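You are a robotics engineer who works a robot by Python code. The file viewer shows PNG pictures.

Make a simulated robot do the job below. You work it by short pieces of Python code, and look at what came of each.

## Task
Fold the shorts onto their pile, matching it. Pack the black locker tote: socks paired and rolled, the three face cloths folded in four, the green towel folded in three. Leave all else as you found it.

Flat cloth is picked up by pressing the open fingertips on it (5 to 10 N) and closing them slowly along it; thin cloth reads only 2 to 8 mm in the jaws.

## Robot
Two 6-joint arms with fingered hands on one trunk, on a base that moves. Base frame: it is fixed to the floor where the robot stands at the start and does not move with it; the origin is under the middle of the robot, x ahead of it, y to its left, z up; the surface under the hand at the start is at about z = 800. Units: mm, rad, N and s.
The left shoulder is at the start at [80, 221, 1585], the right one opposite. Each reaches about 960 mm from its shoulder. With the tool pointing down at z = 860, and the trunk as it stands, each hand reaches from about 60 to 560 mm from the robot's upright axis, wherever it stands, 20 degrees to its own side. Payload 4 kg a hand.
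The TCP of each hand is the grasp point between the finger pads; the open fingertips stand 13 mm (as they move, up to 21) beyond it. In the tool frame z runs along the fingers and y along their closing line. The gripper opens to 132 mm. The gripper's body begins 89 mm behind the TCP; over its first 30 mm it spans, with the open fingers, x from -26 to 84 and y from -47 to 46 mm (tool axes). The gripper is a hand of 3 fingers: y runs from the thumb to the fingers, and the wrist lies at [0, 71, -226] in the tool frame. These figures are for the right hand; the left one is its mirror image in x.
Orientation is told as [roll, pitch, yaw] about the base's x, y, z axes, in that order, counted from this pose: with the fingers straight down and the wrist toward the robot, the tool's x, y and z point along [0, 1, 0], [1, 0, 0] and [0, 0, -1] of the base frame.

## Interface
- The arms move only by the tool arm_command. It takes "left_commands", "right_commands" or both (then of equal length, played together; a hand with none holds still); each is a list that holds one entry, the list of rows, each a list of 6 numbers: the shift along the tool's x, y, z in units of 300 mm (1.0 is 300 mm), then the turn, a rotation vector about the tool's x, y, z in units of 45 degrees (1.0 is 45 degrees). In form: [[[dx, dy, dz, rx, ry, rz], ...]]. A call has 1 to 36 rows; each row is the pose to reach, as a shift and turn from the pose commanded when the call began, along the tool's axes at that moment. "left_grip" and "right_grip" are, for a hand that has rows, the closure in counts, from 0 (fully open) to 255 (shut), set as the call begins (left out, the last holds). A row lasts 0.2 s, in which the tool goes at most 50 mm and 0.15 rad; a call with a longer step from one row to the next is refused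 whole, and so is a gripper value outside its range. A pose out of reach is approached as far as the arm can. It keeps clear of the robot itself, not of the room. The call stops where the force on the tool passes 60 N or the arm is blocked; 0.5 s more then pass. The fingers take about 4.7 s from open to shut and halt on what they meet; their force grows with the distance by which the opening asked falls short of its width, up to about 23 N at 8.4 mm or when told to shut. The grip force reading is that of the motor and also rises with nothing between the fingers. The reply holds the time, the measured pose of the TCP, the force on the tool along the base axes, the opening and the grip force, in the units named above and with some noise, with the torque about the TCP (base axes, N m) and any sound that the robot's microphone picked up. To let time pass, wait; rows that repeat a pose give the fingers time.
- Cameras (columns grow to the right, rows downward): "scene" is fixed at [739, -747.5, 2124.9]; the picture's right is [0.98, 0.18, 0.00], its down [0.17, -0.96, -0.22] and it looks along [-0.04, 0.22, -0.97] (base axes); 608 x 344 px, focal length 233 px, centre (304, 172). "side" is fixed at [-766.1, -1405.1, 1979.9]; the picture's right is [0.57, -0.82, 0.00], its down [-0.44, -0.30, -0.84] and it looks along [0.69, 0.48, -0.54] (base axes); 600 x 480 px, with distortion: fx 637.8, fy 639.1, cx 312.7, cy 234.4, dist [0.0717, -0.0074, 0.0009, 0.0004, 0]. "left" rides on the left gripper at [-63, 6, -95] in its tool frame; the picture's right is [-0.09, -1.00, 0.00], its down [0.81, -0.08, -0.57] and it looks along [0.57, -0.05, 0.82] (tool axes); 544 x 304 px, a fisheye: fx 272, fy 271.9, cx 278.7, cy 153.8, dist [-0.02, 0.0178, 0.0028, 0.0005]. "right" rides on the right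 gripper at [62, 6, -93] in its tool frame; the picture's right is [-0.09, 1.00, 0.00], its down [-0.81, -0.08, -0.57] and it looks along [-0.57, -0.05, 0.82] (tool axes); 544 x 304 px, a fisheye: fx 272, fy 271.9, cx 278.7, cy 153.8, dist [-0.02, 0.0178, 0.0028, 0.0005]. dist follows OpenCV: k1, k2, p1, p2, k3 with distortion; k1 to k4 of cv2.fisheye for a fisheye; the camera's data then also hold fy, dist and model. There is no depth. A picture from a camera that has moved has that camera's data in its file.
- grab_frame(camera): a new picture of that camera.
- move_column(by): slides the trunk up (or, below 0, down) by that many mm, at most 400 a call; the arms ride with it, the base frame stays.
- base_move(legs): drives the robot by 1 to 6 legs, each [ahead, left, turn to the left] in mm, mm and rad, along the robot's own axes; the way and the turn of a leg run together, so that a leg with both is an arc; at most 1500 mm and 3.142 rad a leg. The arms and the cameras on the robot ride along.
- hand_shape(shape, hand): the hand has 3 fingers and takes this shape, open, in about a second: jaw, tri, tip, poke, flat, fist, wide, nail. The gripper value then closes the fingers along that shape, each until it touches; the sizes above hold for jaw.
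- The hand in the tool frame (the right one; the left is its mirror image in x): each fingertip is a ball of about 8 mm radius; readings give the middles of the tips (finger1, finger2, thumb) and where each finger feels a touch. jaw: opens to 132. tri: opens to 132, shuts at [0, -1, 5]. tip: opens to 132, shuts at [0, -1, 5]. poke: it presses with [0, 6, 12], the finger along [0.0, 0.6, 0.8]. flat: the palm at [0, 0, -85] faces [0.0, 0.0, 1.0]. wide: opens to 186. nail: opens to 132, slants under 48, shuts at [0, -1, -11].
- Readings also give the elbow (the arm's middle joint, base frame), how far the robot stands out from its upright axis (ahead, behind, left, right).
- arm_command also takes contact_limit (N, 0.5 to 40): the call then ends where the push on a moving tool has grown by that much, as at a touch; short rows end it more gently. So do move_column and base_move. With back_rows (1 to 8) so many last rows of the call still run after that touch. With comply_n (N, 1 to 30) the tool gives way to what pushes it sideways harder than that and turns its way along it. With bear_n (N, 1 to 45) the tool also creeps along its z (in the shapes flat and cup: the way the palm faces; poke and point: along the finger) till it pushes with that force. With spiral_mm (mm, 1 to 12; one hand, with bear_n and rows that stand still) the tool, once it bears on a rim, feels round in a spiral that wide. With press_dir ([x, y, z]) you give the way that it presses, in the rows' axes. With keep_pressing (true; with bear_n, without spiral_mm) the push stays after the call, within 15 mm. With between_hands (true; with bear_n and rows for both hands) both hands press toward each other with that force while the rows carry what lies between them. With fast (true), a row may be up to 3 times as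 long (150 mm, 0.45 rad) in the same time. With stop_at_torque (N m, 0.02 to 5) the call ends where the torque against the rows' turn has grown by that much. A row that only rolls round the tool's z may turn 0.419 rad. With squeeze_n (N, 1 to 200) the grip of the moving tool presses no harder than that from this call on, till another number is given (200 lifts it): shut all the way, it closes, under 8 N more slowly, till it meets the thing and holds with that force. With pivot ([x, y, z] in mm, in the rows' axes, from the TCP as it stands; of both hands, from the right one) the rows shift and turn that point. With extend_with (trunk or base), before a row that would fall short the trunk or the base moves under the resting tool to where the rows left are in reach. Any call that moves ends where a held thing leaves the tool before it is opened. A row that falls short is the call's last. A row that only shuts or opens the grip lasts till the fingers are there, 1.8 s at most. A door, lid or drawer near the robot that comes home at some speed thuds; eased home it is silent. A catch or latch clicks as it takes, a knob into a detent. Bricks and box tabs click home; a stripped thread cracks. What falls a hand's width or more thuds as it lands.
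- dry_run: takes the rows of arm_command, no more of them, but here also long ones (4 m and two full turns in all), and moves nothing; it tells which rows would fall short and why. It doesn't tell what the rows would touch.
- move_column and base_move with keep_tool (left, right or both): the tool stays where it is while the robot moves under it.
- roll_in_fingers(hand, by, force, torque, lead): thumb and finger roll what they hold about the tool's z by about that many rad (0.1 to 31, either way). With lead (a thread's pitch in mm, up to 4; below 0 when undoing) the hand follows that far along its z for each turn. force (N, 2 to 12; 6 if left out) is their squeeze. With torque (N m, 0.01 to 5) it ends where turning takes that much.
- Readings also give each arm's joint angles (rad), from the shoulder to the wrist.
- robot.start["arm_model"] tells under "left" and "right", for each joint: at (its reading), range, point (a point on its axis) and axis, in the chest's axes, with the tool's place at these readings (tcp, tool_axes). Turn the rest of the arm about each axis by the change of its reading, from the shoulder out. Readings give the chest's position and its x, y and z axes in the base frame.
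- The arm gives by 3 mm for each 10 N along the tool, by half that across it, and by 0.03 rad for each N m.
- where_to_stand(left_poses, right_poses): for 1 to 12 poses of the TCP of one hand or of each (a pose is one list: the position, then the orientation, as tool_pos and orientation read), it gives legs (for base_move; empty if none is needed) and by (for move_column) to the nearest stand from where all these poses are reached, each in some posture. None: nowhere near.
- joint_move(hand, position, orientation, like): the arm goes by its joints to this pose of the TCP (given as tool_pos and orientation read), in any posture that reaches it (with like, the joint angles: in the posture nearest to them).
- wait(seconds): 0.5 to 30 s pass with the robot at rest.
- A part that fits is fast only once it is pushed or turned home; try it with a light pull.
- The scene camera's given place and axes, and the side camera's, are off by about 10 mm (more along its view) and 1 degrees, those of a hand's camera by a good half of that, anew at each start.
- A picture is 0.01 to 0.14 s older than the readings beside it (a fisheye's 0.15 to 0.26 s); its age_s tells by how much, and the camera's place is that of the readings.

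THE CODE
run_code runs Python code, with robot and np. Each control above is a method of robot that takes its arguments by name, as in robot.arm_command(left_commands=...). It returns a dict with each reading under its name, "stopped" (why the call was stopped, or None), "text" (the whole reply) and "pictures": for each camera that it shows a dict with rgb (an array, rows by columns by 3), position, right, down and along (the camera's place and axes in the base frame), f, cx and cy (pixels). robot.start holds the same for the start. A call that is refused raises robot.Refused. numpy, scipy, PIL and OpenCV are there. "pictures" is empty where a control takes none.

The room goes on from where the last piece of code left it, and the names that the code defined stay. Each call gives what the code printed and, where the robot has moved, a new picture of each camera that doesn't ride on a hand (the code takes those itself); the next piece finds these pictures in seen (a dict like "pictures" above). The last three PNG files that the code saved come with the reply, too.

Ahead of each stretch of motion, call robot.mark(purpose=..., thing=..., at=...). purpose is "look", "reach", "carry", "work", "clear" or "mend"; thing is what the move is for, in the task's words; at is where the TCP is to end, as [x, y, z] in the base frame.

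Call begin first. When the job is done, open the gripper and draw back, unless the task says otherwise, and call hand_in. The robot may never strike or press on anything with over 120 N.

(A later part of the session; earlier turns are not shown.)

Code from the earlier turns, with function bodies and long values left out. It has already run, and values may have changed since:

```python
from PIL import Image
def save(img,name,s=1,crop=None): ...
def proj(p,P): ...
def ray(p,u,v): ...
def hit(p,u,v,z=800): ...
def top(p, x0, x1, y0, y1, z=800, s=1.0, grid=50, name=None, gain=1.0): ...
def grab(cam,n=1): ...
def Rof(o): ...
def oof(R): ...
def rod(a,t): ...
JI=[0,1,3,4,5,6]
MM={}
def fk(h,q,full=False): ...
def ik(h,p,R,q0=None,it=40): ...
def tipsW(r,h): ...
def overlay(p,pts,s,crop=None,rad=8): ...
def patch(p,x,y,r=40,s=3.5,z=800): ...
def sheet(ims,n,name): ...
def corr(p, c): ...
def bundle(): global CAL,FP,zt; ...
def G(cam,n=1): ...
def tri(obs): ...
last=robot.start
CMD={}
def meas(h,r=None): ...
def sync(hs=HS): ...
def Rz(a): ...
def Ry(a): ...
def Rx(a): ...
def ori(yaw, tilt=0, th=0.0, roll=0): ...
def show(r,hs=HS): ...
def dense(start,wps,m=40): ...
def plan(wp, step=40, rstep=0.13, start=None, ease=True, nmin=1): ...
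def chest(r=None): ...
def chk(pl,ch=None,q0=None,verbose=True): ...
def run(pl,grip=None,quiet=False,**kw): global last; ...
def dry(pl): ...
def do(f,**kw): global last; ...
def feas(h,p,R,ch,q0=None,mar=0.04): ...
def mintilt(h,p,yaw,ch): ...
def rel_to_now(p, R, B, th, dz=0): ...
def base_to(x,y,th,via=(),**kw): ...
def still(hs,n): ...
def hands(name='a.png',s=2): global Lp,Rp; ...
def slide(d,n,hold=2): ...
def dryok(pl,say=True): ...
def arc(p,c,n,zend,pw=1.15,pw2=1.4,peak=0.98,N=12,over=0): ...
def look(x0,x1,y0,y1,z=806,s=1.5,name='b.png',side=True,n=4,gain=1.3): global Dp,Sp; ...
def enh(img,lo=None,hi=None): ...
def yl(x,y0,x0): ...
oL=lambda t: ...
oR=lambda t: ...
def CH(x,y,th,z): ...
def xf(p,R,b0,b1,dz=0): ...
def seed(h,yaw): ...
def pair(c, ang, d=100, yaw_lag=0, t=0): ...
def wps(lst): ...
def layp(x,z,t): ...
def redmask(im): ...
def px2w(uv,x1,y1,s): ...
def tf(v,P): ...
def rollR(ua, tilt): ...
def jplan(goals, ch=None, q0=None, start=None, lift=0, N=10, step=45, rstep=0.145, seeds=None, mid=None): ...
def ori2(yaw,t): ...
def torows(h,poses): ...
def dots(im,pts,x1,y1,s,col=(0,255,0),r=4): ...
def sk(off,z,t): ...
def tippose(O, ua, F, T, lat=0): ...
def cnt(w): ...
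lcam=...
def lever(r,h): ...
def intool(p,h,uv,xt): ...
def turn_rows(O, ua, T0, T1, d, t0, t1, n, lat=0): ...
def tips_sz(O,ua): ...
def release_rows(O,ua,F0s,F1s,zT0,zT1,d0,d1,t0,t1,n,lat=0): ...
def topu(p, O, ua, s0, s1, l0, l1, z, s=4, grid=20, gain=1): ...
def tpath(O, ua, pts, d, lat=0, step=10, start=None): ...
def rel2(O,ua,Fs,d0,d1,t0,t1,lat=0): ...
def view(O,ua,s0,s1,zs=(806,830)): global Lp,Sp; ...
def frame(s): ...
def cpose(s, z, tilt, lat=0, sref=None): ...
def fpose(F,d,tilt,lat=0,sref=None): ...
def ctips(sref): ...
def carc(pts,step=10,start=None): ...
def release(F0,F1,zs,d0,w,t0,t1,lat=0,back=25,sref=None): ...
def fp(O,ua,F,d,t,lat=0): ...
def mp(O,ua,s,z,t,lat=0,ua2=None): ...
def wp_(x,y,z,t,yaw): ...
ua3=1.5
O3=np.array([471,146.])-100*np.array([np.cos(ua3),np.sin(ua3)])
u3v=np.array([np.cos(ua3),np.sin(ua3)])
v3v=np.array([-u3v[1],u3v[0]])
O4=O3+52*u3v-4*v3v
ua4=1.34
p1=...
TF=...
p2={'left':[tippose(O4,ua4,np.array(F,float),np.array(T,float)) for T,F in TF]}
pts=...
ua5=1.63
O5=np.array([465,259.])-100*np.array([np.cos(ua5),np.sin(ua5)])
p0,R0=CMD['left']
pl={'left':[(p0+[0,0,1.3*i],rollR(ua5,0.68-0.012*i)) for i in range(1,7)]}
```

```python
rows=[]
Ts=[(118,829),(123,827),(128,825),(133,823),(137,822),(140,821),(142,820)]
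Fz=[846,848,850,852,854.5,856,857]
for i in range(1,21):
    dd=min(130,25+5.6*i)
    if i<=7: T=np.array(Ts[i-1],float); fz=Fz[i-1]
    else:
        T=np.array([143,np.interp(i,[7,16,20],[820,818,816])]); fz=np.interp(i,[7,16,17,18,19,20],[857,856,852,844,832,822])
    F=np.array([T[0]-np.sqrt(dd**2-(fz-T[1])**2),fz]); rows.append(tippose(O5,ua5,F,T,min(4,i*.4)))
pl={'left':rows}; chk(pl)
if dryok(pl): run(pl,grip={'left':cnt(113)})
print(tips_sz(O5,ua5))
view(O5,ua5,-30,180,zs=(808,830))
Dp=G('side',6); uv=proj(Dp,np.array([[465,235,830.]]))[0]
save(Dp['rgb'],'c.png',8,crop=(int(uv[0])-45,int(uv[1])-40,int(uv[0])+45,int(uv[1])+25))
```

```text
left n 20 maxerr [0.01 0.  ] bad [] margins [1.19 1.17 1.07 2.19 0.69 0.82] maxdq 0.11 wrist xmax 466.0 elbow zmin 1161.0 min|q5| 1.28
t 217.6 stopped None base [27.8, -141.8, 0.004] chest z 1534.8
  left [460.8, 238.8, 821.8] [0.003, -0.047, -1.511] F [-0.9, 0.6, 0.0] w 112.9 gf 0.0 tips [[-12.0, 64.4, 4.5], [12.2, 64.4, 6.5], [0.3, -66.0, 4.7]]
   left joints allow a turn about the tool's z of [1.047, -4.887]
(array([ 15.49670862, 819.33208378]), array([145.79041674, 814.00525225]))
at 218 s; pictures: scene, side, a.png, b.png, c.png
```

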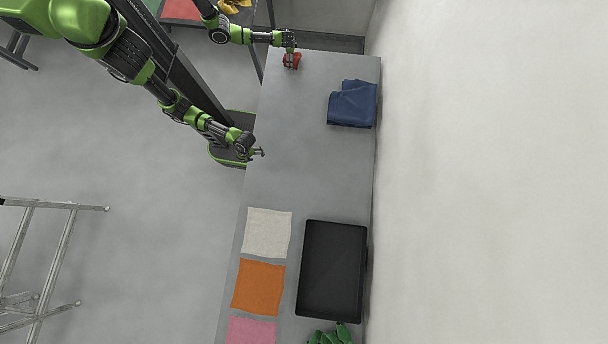

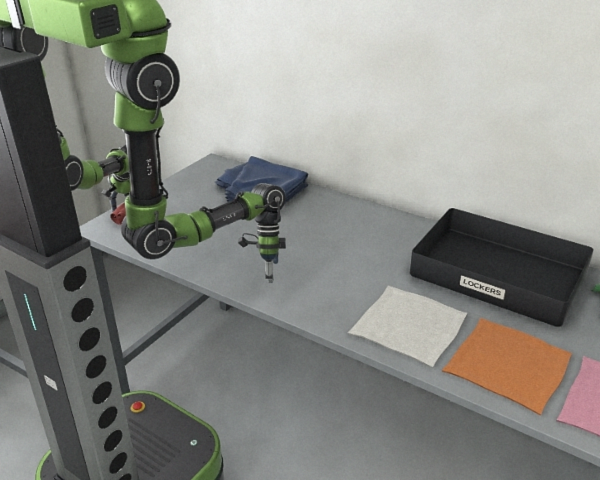

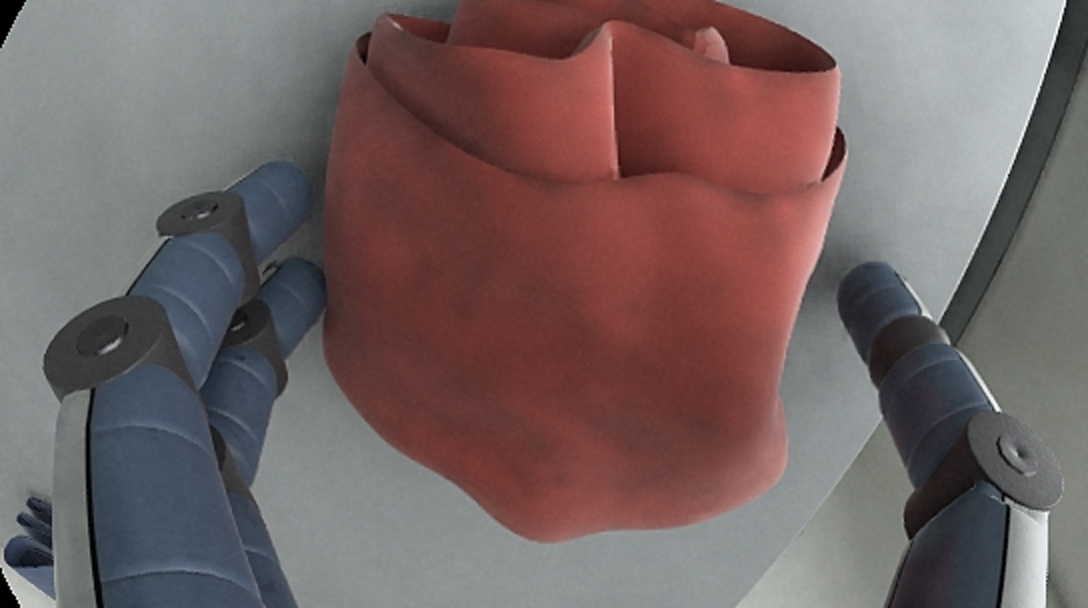

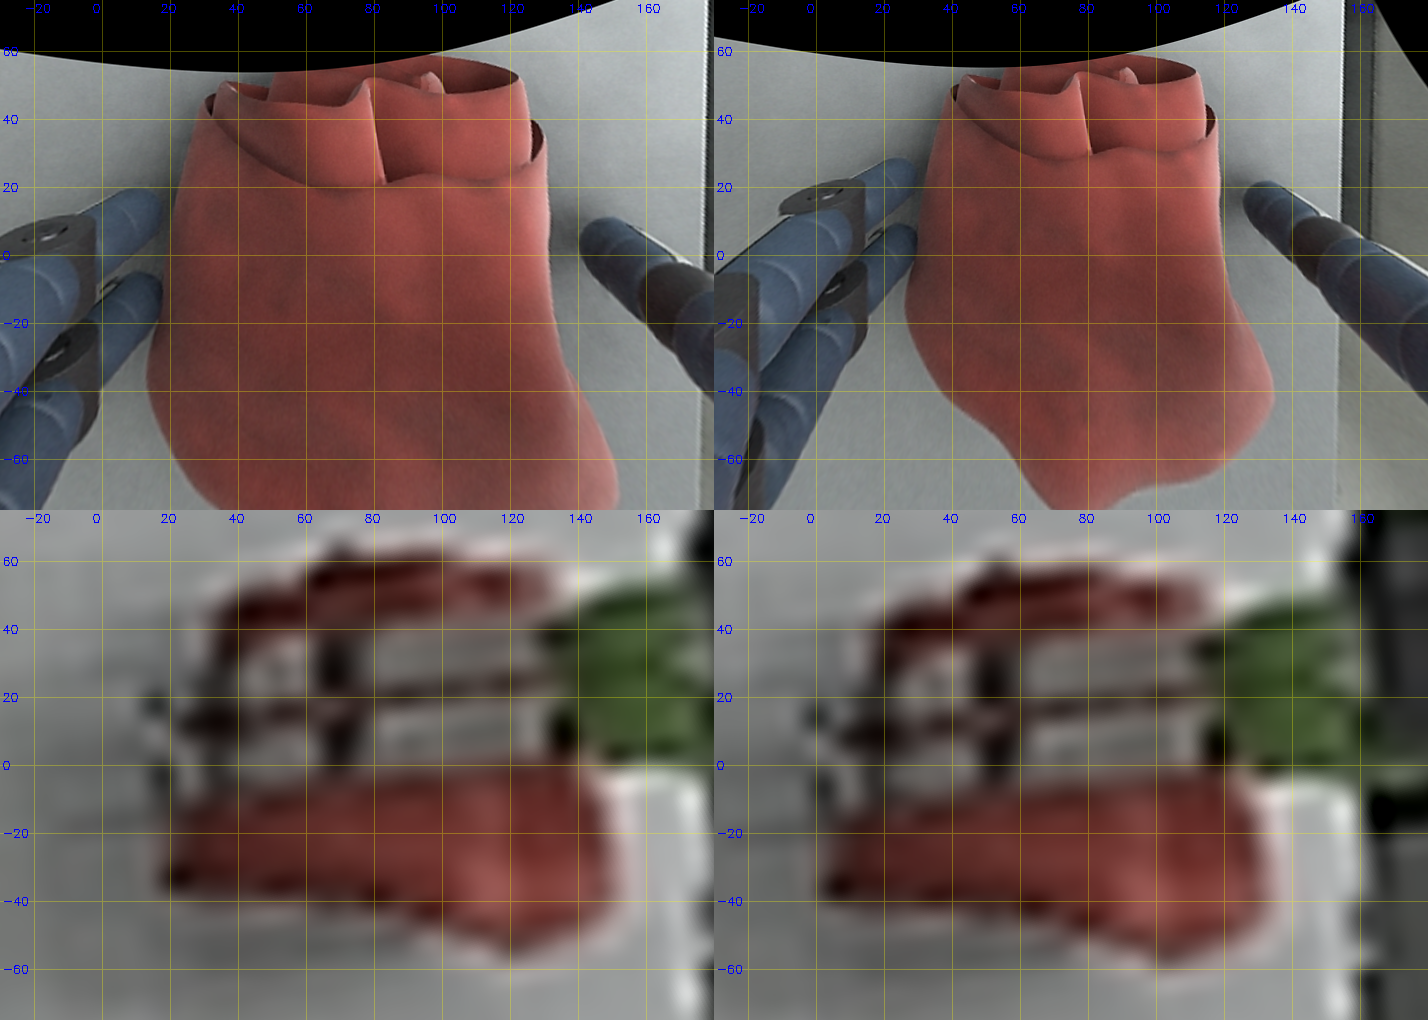

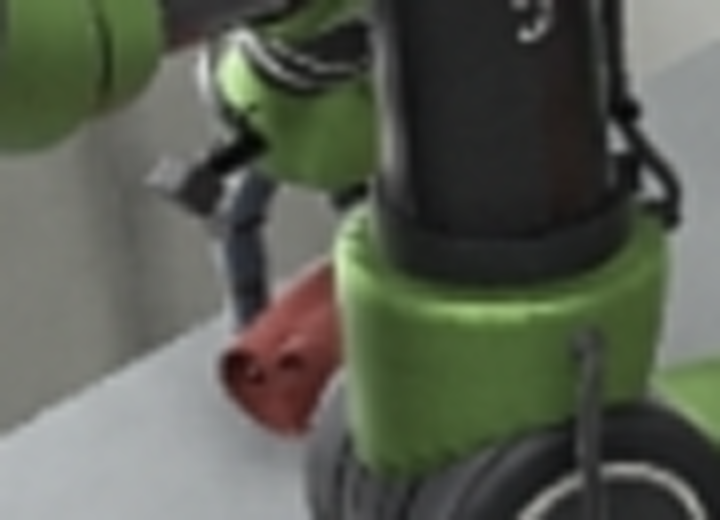

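```python
def feas(h,p,R,ch,seeds=None):
    cp,cR=ch; best=None
    yaw=np.arctan2((cR.T@R)[1,1],(cR.T@R)[0,1])
    for q0 in (seeds or [seed(h,yaw),np.array(last[h+'_joint angles'])[JI]]):
        q,e1,e2=ik(h,cR.T@(np.array(p,float)-cp),cR.T@R,q0,it=80); rg=MM[h]['rg']
        m=np.minimum(q-rg[:,0],rg[:,1]-q); c=(round(e1+100*e2,1),-round(m.min(),2),int(m.argmin()))
        if best is None or c<best[0]: best=(c,q)
    return best
print(MM['left']['rg'].round(2), MM['right']['rg'].round(2))
for cz in (1535,1480,1430):
    print('chest',cz)
    ch=CH(0,0,0,cz)
    print(' vertical yaw0 z816  ',[(D,feas('left',(D,70,816),ori(0),ch)[0]) for D in (250,300,350,400,450,500)])
    print(' tilt.5 yaw0 z960    ',[(D,feas('left',(D,70,960),ori(0,0.5),ch)[0]) for D in (250,300,350,400,450,500)])
    print(' vertical yaw-90 z816',[(D,feas('left',(D,60,816),ori(-np.pi/2),ch)[0]) for D in (250,300,400,600,650,700)])
    print(' vertical yaw-90 z816 y220',[(D,feas('left',(D,220,816),ori(-np.pi/2),ch)[0]) for D in (250,300,400,600,650,700)])
    print(' vertical yaw-90 z1030 y120',[(D,feas('left',(D,120,1030),ori(-np.pi/2),ch)[0]) for D in (300,400,500,600,650,700)])
```

```text
[[-1.87  1.87]
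 [-1.15  2.16]
 [ 0.03  2.57]
 [-2.86  2.86]
 [-2.01  2.01]
 [-3.    3.  ]] [[-1.87  1.87]
 [-1.15  2.16]
 [ 0.03  2.57]
 [-2.86  2.86]
 [-2.01  2.01]
 [-3.    3.  ]]
chest 1535
 vertical yaw0 z816   [(250, (0.0, -0.08, 4)), (300, (0.0, -0.05, 4)), (350, (0.0, -0.04, 4)), (400, (0.0, -0.07, 4)), (450, (0.0, -0.13, 4)), (500, (0.0, -0.31, 4))]
 tilt.5 yaw0 z960     [(250, (0.0, -0.18, 4)), (300, (0.0, -0.12, 4)), (350, (0.0, -0.08, 4)), (400, (0.0, -0.06, 4)), (450, (0.0, -0.05, 4)), (500, (0.0, -0.06, 4))]
 vertical yaw-90 z816 [(250, (0.0, -0.12, 4)), (300, (0.0, -0.16, 4)), (400, (0.0, -0.27, 4)), (600, (43.7, -0.0, 2)), (650, (82.2, -0.0, 2)), (700, (122.1, -0.0, 2))]
 vertical yaw-90 z816 y220 [(250, (0.0, -0.43, 4)), (300, (0.0, -0.45, 4)), (400, (0.0, -0.48, 4)), (600, (6.4, -0.11, 2)), (650, (54.4, -0.47, 2)), (700, (96.5, -0.47, 2))]
 vertical yaw-90 z1030 y120 [(300, (97.0, -0.0, 4)), (400, (56.8, -0.0, 4)), (500, (20.0, -0.0, 4)), (600, (0.0, -0.08, 4)), (650, (0.0, -0.18, 4)), (700, (0.0, -0.34, 4))]
chest 1480
 vertical yaw0 z816   [(250, (24.1, -0.0, 4)), (300, (37.1, -0.0, 4)), (350, (41.9, -0.0, 4)), (400, (38.2, -0.0, 4)), (450, (24.7, -0.0, 4)), (500, (0.0, -0.01, 4))]
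 tilt.5 yaw0 z960     [(250, (0.0, -0.02, 4)), (300, (14.1, -0.0, 4)), (350, (28.5, -0.0, 4)), (400, (36.4, -0.0, 4)), (450, (37.7, -0.0, 4)), (500, (32.5, -0.0, 4))]
 vertical yaw-90 z816 [(250, (10.3, -0.0, 4)), (300, (0.0, -0.02, 4)), (400, (0.0, -0.13, 4)), (600, (3.5, -0.18, 2)), (650, (45.2, -0.04, 2)), (700, (87.9, -0.0, 2))]
 vertical yaw-90 z816 y220 [(250, (0.0, -0.31, 4)), (300, (0.0, -0.32, 4)), (400, (0.0, -0.35, 4)), (600, (0.0, -0.56, 4)), (650, (18.4, -0.5, 2)), (700, (55.5, -0.0, 2))]
 vertical yaw-90 z1030 y120 [(300, (149.3, -0.0, 4)), (400, (98.0, -0.0, 4)), (500, (56.1, -0.0, 4)), (600, (9.5, -0.0, 4)), (650, (0.0, -0.06, 4)), (700, (0.0, -0.19, 4))]
chest 1430
 vertical yaw0 z816   [(250, (72.3, -0.0, 4)), (300, (88.6, -0.0, 4)), (350, (95.7, -0.0, 4)), (400, (93.6, -0.0, 4)), (450, (82.1, -0.0, 4)), (500, (59.7, -0.0, 4))]
 tilt.5 yaw0 z960     [(250, (50.4, -0.0, 4)), (300, (73.2, -0.0, 4)), (350, (88.4, -0.0, 4)), (400, (95.4, -0.0, 4)), (450, (94.4, -0.0, 4)), (500, (86.2, -0.0, 4))]
 vertical yaw-90 z816 [(250, (55.4, -0.0, 4)), (300, (35.8, -0.0, 4)), (400, (0.0, -0.0, 4)), (600, (0.0, -0.33, 4)), (650, (16.6, -0.0, 2)), (700, (57.5, -0.06, 2))]
 vertical yaw-90 z816 y220 [(250, (0.0, -0.2, 4)), (300, (0.0, -0.21, 4)), (400, (0.0, -0.24, 4)), (600, (0.0, -0.41, 4)), (650, (0.0, -0.53, 4)), (700, (25.3, -0.0, 2))]
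 vertical yaw-90 z1030 y120 [(300, (191.0, -0.0, 4)), (400, (133.2, -0.0, 4)), (500, (87.2, -0.0, 4)), (600, (38.4, -0.0, 4)), (650, (9.3, -0.0, 4)), (700, (0.0, -0.09, 4))]
at 218 s; pictures: none, as the robot has not moved
```

```python
rows=plan({'left':[tippose(O5,ua5,np.array([11,811.]),np.array([141,811.]),4)]},step=6,nmin=2)['left']
rows+=[rows[-1]]*11
run({'left':rows},grip={'left':cnt(42)})
print(tips_sz(O5,ua5))
lcam('a.png',2)
```

```text
t 220.4 stopped None base [27.8, -141.8, 0.004] chest z 1534.8
  left [460.8, 236.2, 814.1] [-0.002, -0.004, -1.51] F [-0.9, 0.0, 2.3] w 28.2 gf 0.7 tips [[-12.2, 20.8, 4.3], [11.7, 21.5, 4.5], [0.0, -20.9, 2.6]]
   left_mean force [-0.81, 0.4, 1.77]
   left_touch [[-11.5, 20.0, 14.9], None, [-0.1, -23.1, 14.3]]
   right_mean force [-0.14, -0.31, -0.43]
   left joints allow a turn about the tool's z of [1.047, -4.887]
(array([ 56.32064233, 809.78514377]), array([ 98.37785445, 811.41642622]))
at 221 s; pictures: scene, side, a.png
```

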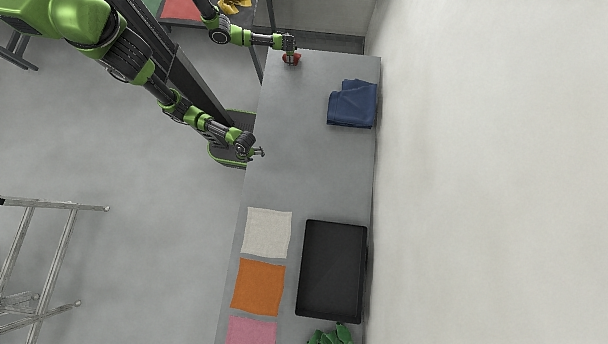

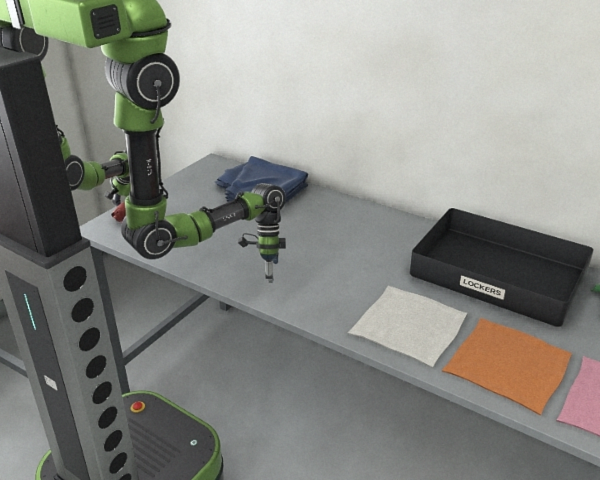

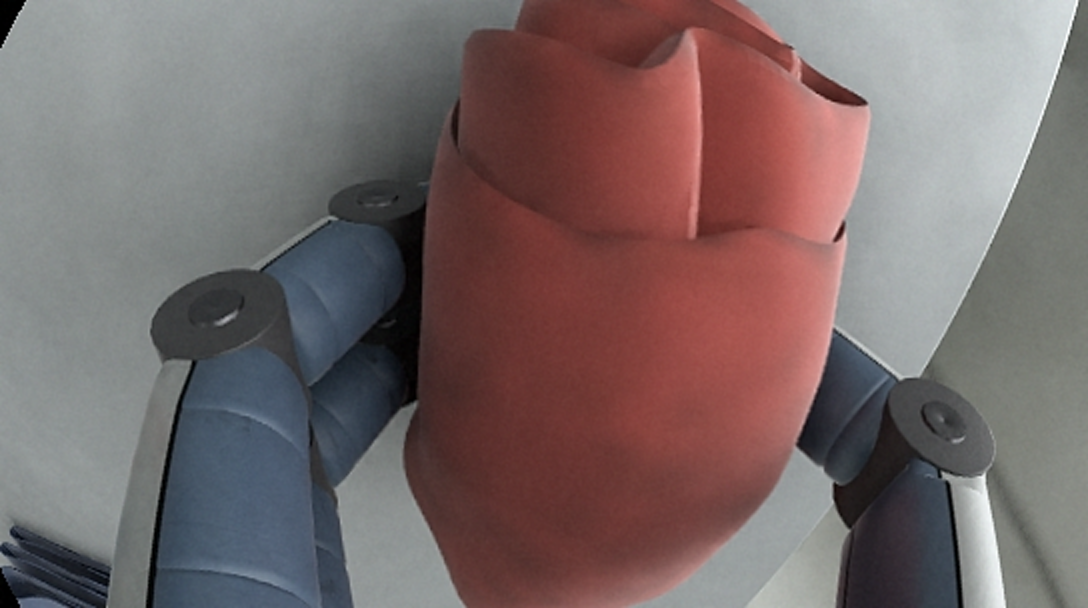

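```python
b=np.array(last['robot x, y, heading'],float)
def brel(b,x,y,z): return np.r_[b[:2]+Rz(b[2])[:2,:2]@[x,y],z]
pL=brel(b,590,225,1010); RL=ori(-np.pi/2,0.28,b[2])
pR=brel(b,400,-300,1060); RR=Rz(b[2])@ori2(0.6,0.55)
p0,R0=CMD['left']; pr0,Rr0=CMD['right']
pl=plan({'left':[(p0+[0,0,45],R0),(p0+[40,-40,130],ori(-1.54,0.14)),(pL,RL)],'right':[(pr0+[0,0,20],Rz(0)@ori2(0.6,0.36)),(pr0+[10,0,90],ori2(0.6,0.5)),(pR,RR)]},step=28)
chk(pl)
robot.mark(purpose='carry',thing='socks',at=[975,-795,822])
if dryok(pl): run(pl)
hands()
```

```text
left n 13 maxerr [0. 0.] bad [] margins [1.64 1.1  0.8  2.13 0.36 1.34] maxdq 0.11 wrist xmax 555.0 elbow zmin 1159.0 min|q5| 1.3
right n 13 maxerr [32.77  0.15] bad [7, 8, 9, 10, 11, 12] margins [1.46 0.91 0.33 2.56 0.   1.93] maxdq 0.06 wrist xmax 396.0 elbow zmin 1159.0 min|q5| 1.85
arms apart min 430 at 5
right hand would fall short: row 9, 10, 11, 12, 13 (row 9: joint 5 at its end (1 is at the shoulder); short by 13.0 mm and 0.0 rad; the last pose is in reach with the trunk moved by 50.0 mm; with extend_with the robot looks for a place from which the rows are in reach)
at 221 s; pictures: scene, side, a.png
```

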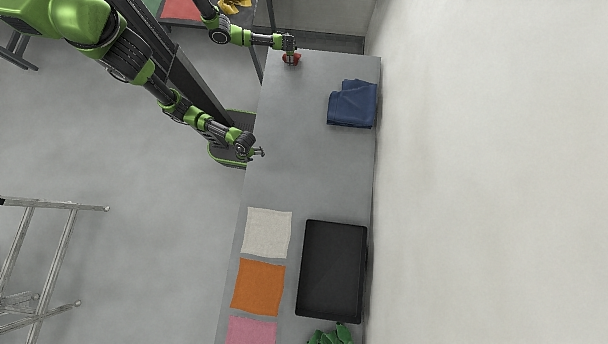

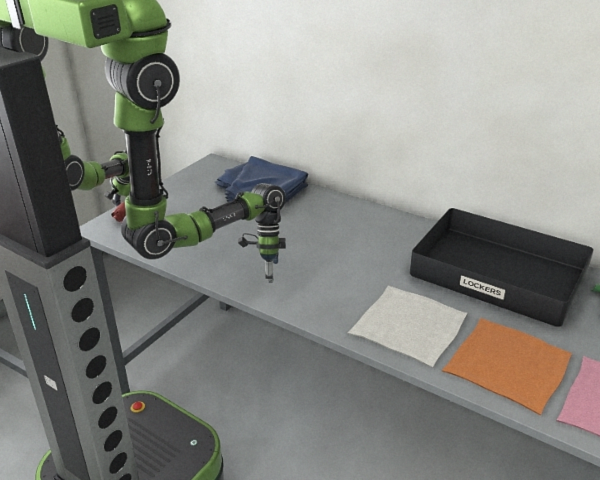

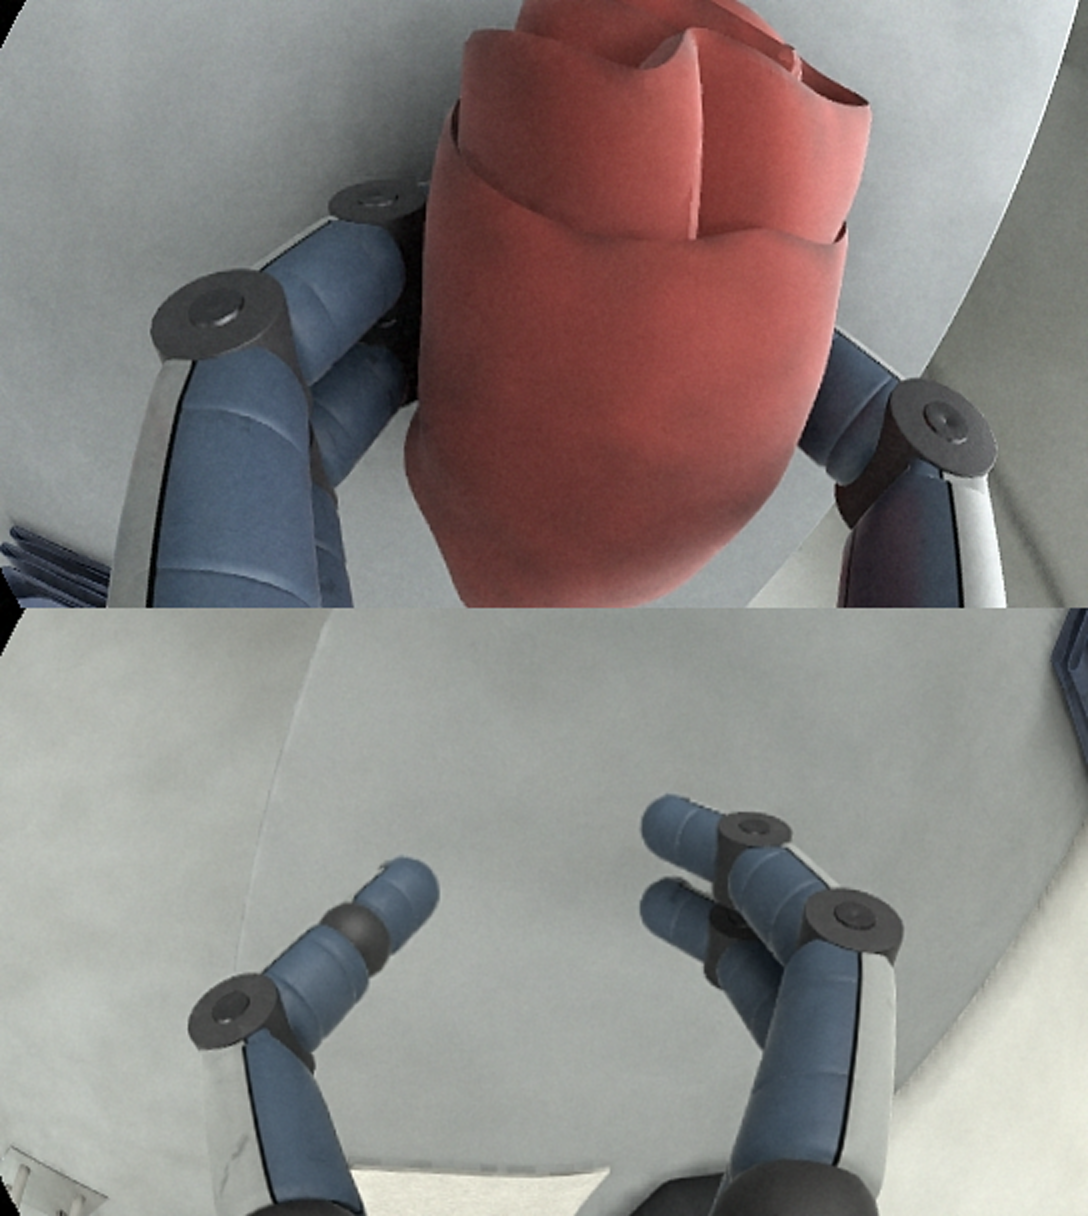

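```python
pR=brel(b,400,-320,1010); RR=Rz(b[2])@ori2(0.6,0.62)
pl=plan({'left':[(p0+[0,0,45],R0),(p0+[40,-40,130],ori(-1.54,0.14)),(pL,RL)],'right':[(pr0+[0,0,15],ori2(0.6,0.38)),(pr0+[10,0,65],ori2(0.6,0.52)),(pR,RR)]},step=28)
chk(pl)
if dryok(pl): run(pl)
lcam('a.png',2)
Dp=G('side',6); uv=proj(Dp,CMD['left'][0][None])[0]
save(Dp['rgb'],'c.png',8,crop=(int(uv[0])-55,int(uv[1])-45,int(uv[0])+55,int(uv[1])+45))
```

```text
left n 13 maxerr [0. 0.] bad [] margins [1.64 1.1  0.8  2.13 0.36 1.34] maxdq 0.11 wrist xmax 555.0 elbow zmin 1159.0 min|q5| 1.3
right n 13 maxerr [0.01 0.  ] bad [] margins [1.37 0.9  0.46 2.56 0.07 1.88] maxdq 0.05 wrist xmax 395.0 elbow zmin 1160.0 min|q5| 1.83
arms apart min 428 at 5
t 224.1 stopped None base [27.8, -141.8, 0.004] chest z 1534.8
  left [615.2, 87.4, 1008.7] [0.283, 0.0, -1.566] F [-1.2, 0.4, -1.7] w 27.6 gf 1.1 tips [[-12.2, 20.8, 4.3], [11.3, 23.8, 6.6], [0.0, -21.2, 3.7]]
  right [429.6, -460.8, 1010.2] [-0.002, -0.618, 0.609] F [-0.2, -1.1, -0.9] w 49.8 gf 0.2 tips [[12.1, 33.0, 4.4], [-12.4, 33.4, 5.1], [0.0, -33.9, 3.9]]
   left joints allow a turn about the tool's z of [1.396, -0.524]
   right joints allow a turn about the tool's z of [0.0, -1.047]
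at 224 s; pictures: scene, side, a.png, c.png
```

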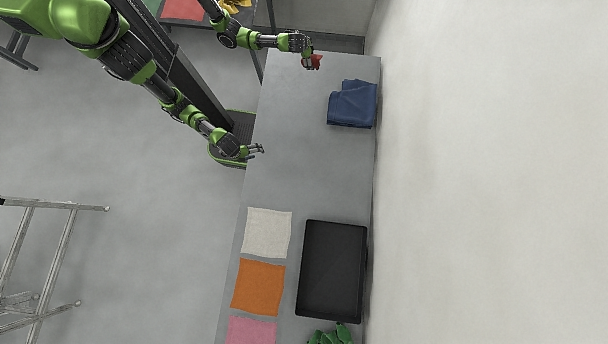

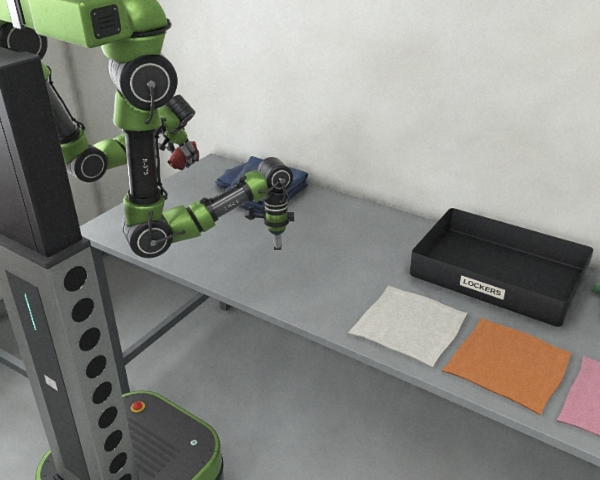

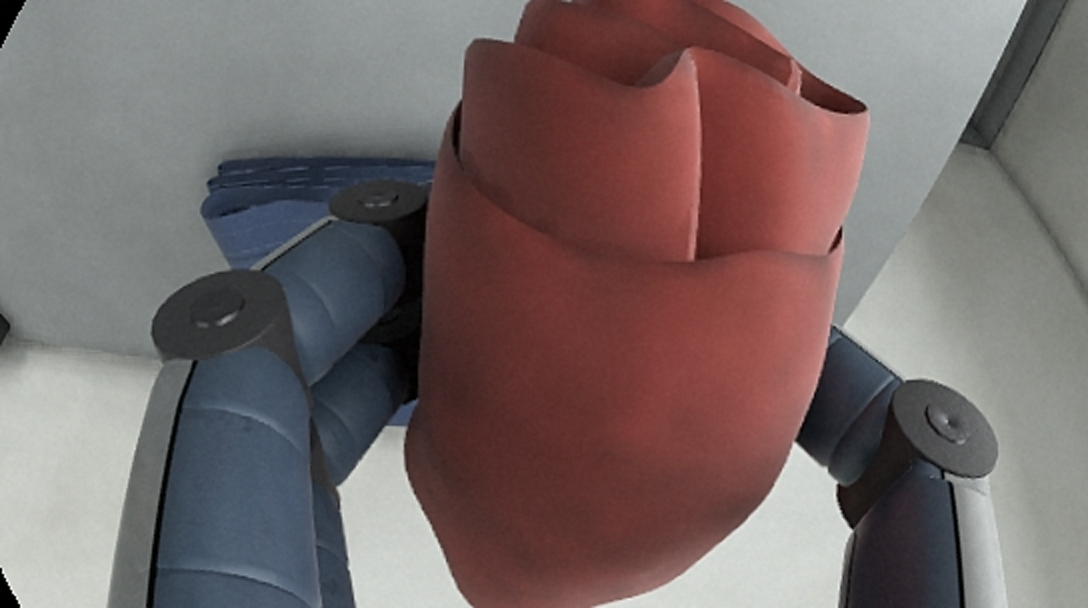

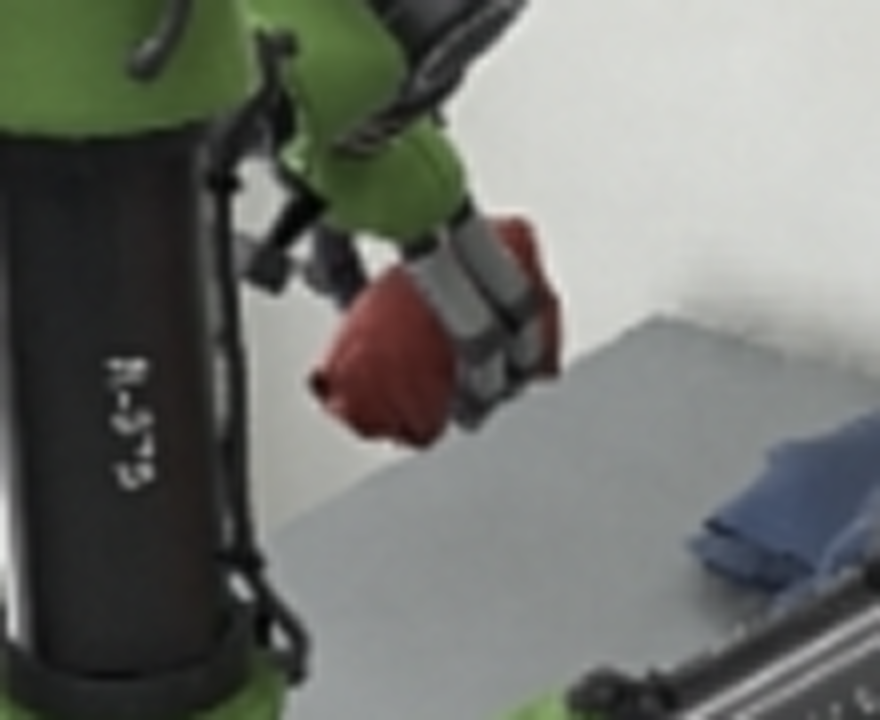

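```python
print(proj(Dp,np.array([[400,-1310,740.],[400,-1200,740.],[380,-700,400.],[400,-1100,400.]])))
save(np.clip(Dp['rgb'].astype(float)*1.5,0,255).astype(np.uint8),'c.png',3,crop=(200,280,600,480))
```

```text
[[565.28966478 450.86920578]
 [518.15114772 428.36710167]
 [336.56401193 432.73032724]
 [461.99485508 495.97436822]]
at 224 s; pictures: c.png
```

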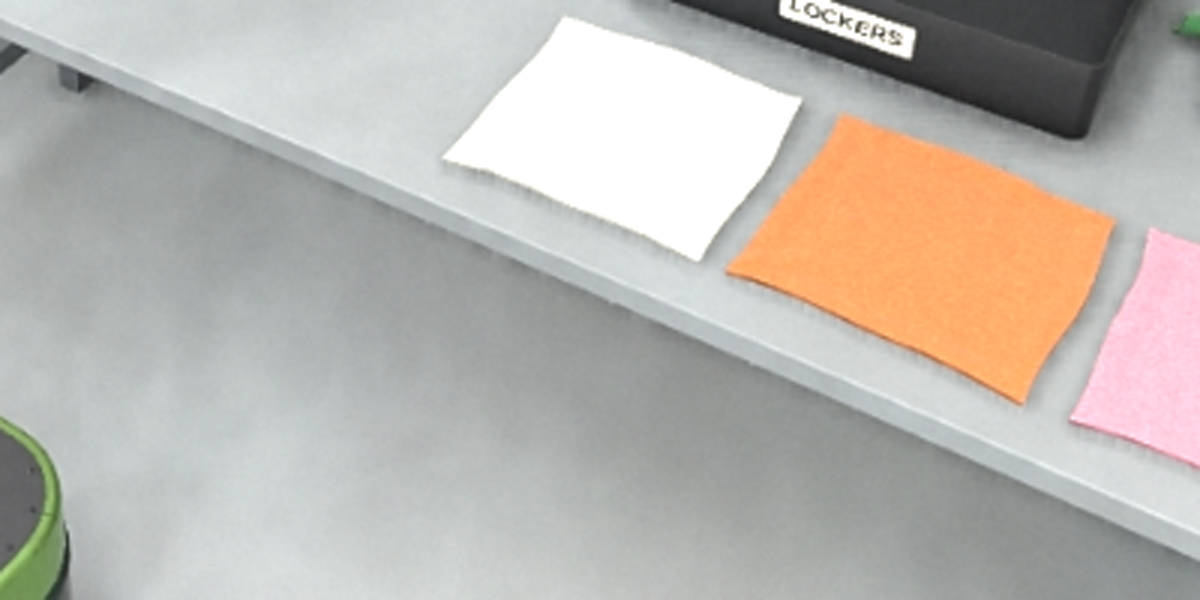

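```python
base_to(322,-1052,0.045)
hands()
look(680,1120,-1260,-660,z=887,s=1.3,name='b.png')
```

```text
t 250.2 stopped None base [316.2, -1047.1, 0.049] chest z 1534.8
  left [893.9, -791.0, 1008.9] [0.283, 0.0, -1.522] F [-0.6, -0.3, -1.3] w 27.6 gf 0.7 tips [[-12.2, 20.8, 4.3], [11.3, 23.8, 6.6], [0.0, -21.2, 3.7]]
  right [732.8, -1346.1, 1010.9] [-0.002, -0.618, 0.653] F [0.0, -1.3, -0.6] w 49.8 gf 0.0 tips [[12.1, 33.0, 4.4], [-12.4, 33.4, 5.1], [0.0, -33.9, 3.9]]
at 250 s; pictures: scene, side, a.png, b.png
```

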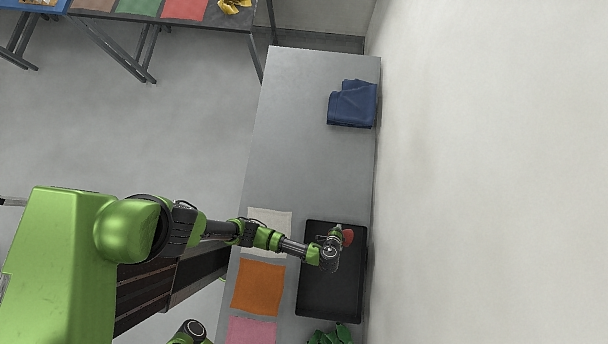

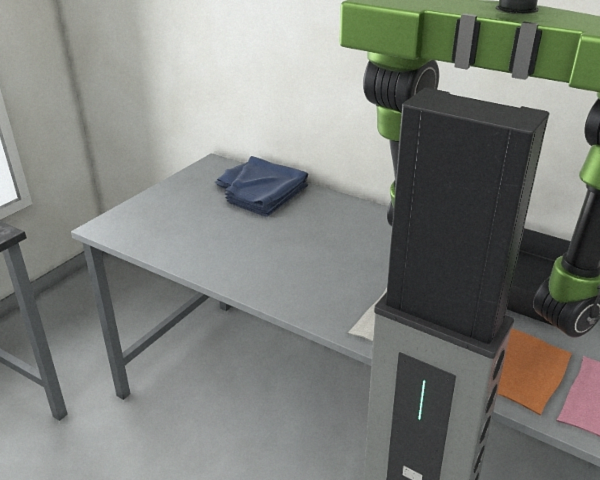

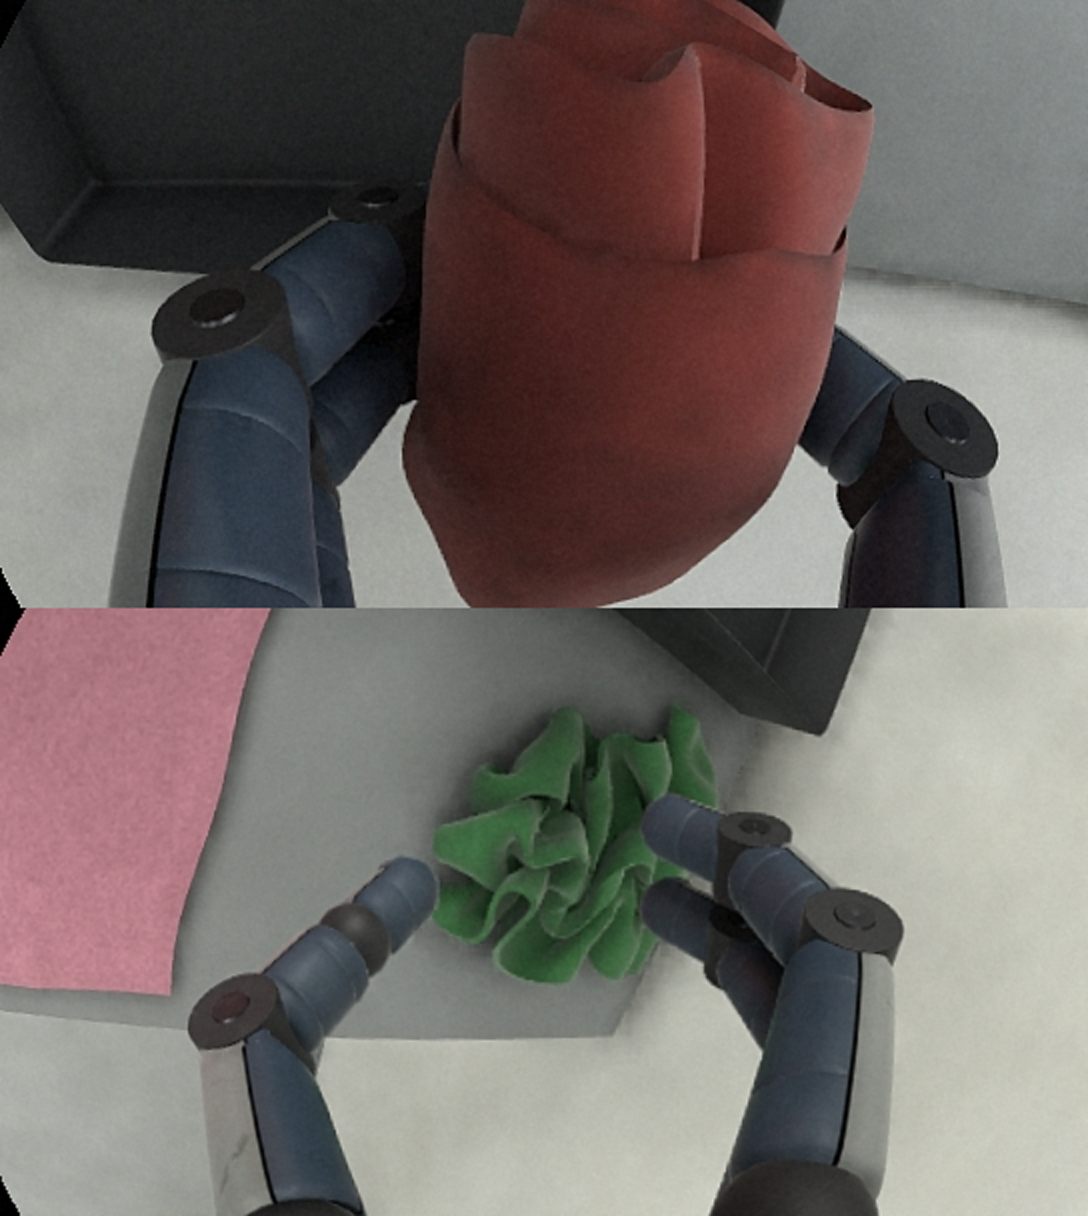

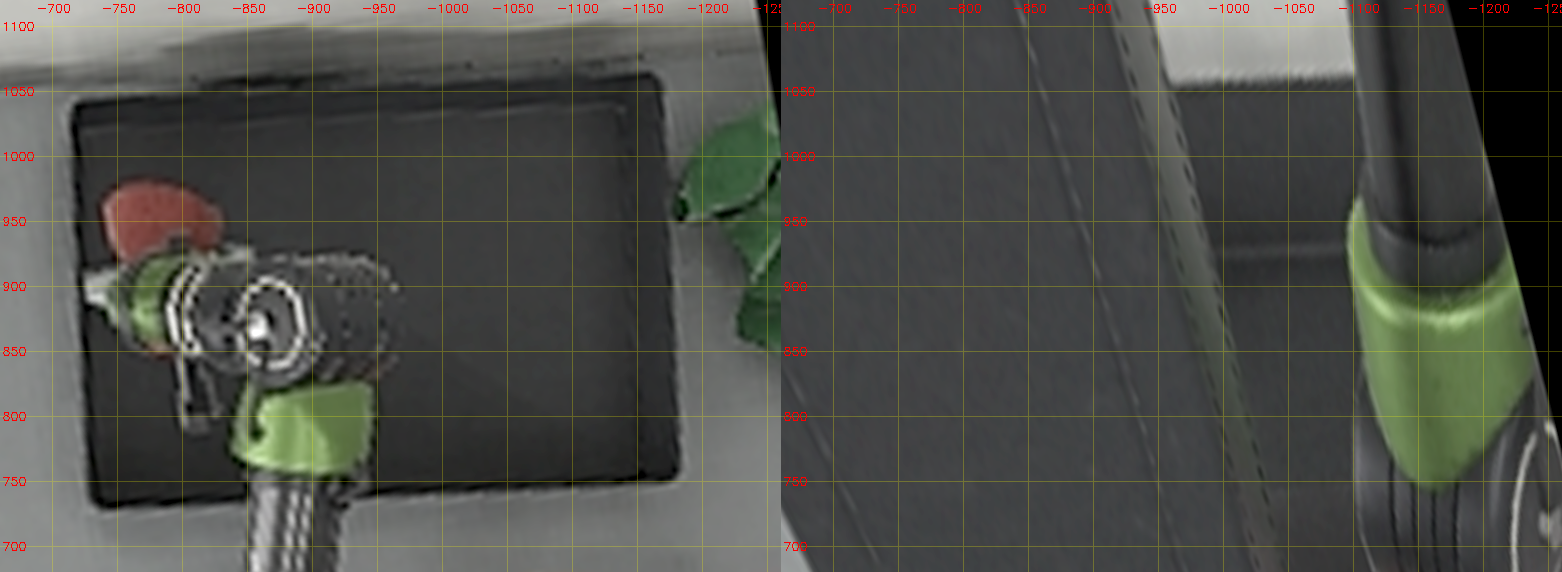

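```python
Rp=G('right',4); Rtow=Rp
a=top(Rp,380,1150,-1650,-1100,z=801,s=1.3,gain=1.2); c=top(Rp,380,1150,-1650,-1100,z=835,s=1.3,gain=1.2)
Image.fromarray(np.hstack([a,c])).save('b.png')
save(Rp['rgb'],'a.png',6,crop=(195,35,380,205))
print(hit(Rp,411,63,887), hit(Rp,306,213,801),hit(Rp,85,193,803))
```

```text
[ 1058.23275834 -1168.49655274   887.        ] [ 1103.35110909 -1517.78275515   801.        ] [  680.00990265 -1518.63305915   803.        ]
at 250 s; pictures: b.png, a.png
```

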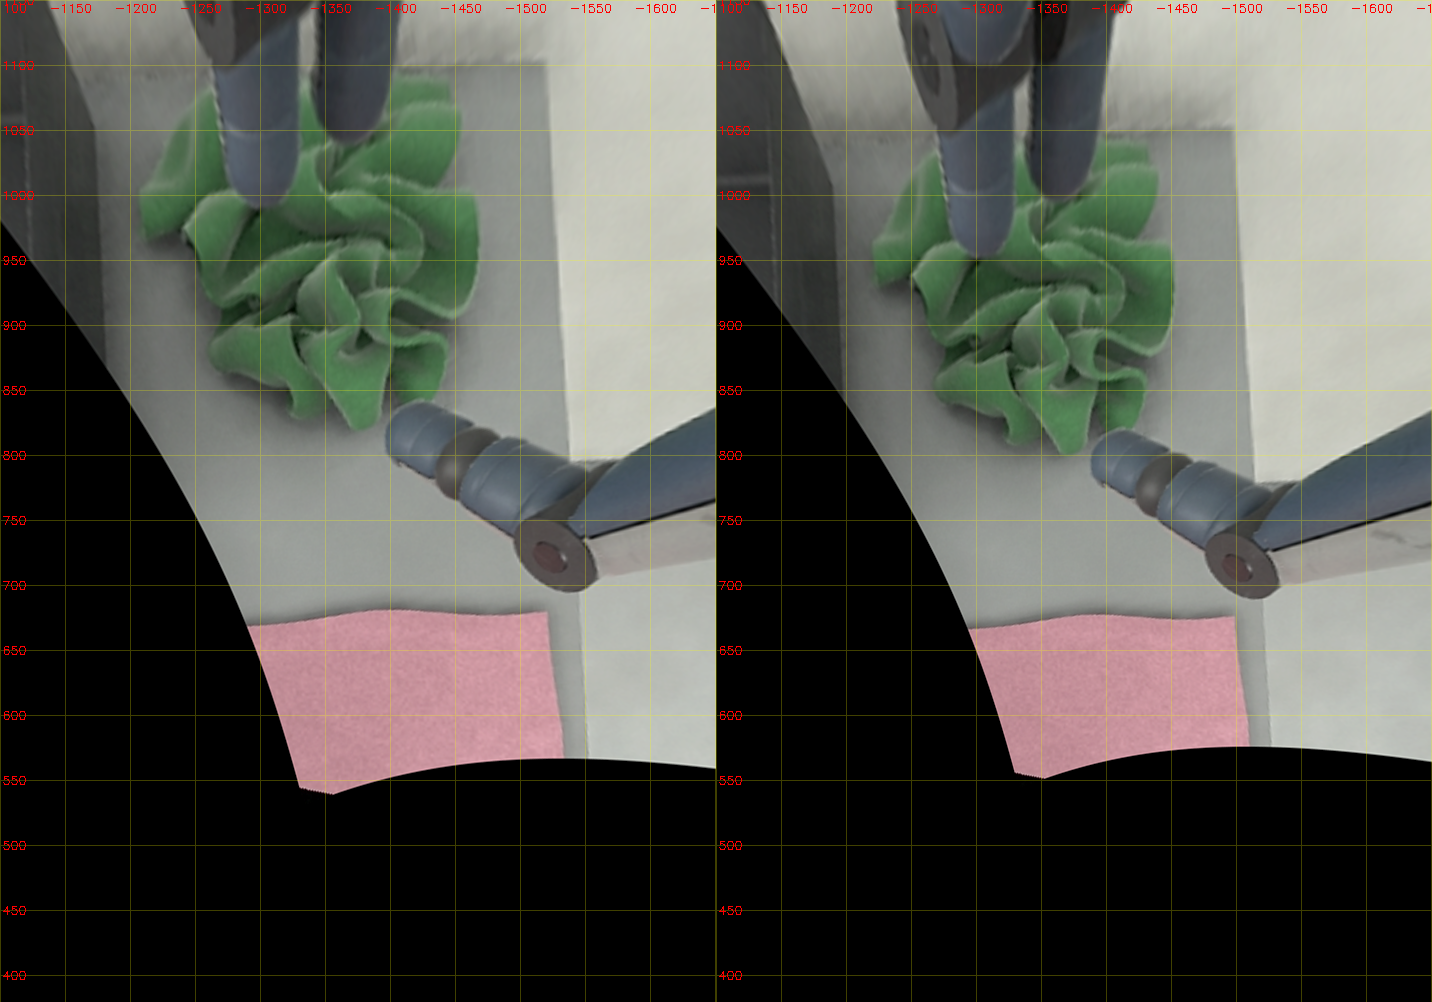

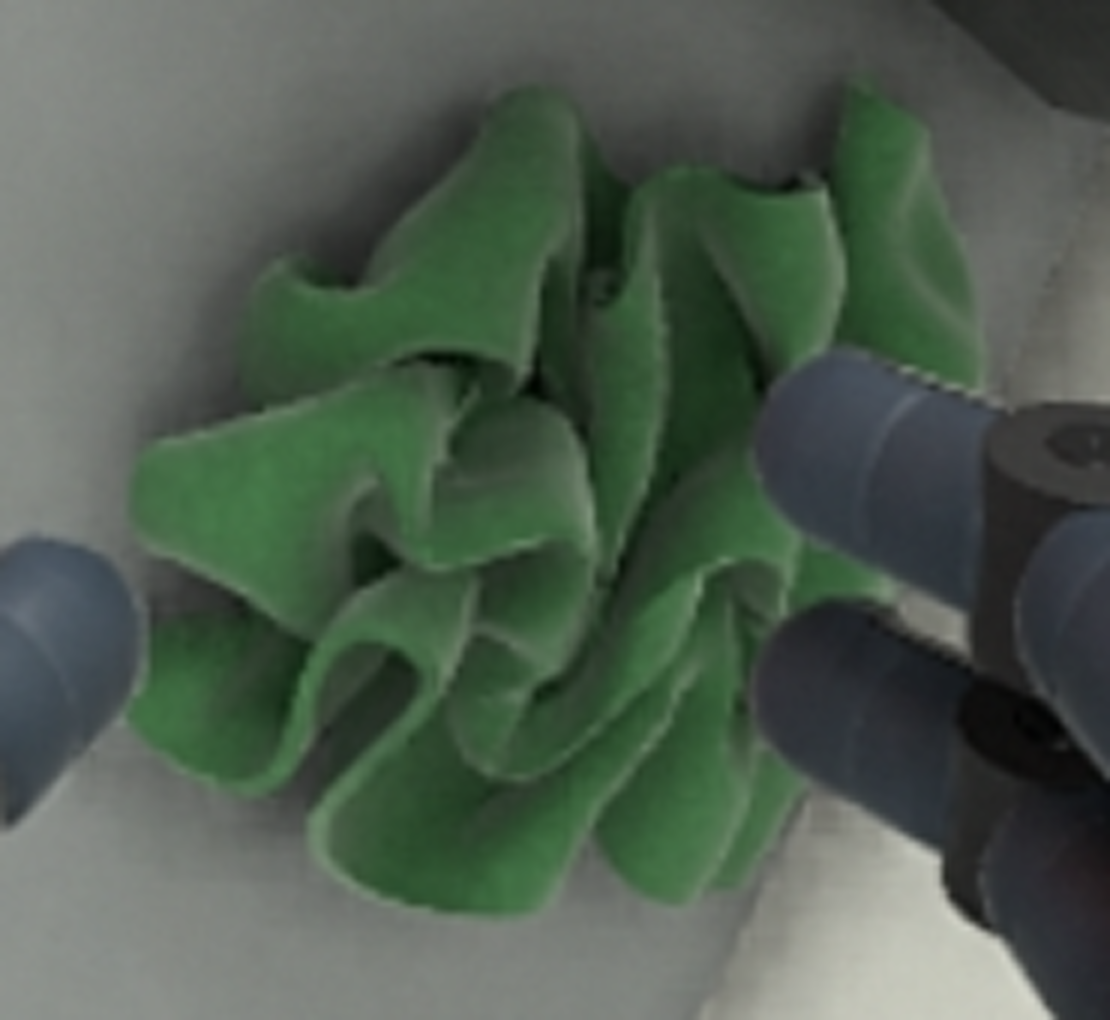

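```python
for t in (0.15,0.2,0.25,0.3):
    print(t,feas('left',(967,-808,824),ori(-np.pi/2,t,0.045),chest())[0])
Rf=ori(-np.pi/2,0.27,0.045)
pl=plan({'left':[(np.array([945,-806,935.]),Rf),(np.array([965,-808,870.]),Rf),(np.array([967,-808,826.]),Rf)]},step=26); chk(pl)
if dryok(pl): run(pl)
lcam('a.png',2)
```

```text
0.15 (20.4, -0.02, 2)
0.2 (11.2, -0.16, 2)
0.25 (5.6, -0.02, 2)
0.3 (0.0, -0.35, 2)
left n 9 maxerr [0.02 0.  ] bad [] margins [1.71 1.36 0.27 1.99 0.38 1.57] maxdq 0.23 wrist xmax 910.0 elbow zmin 1177.0 min|q5| 1.05
t 253.3 stopped None base [316.1, -1047.0, 0.049] chest z 1534.8
  left [966.4, -807.8, 826.4] [0.271, 0.0, -1.52] F [-0.5, -0.1, -1.1] w 27.5 gf 0.6 tips [[-12.2, 20.8, 4.3], [11.3, 23.8, 6.6], [0.0, -21.2, 3.7]]
   left joints allow a turn about the tool's z of [1.396, 0.0]
at 253 s; pictures: scene, side, a.png
```

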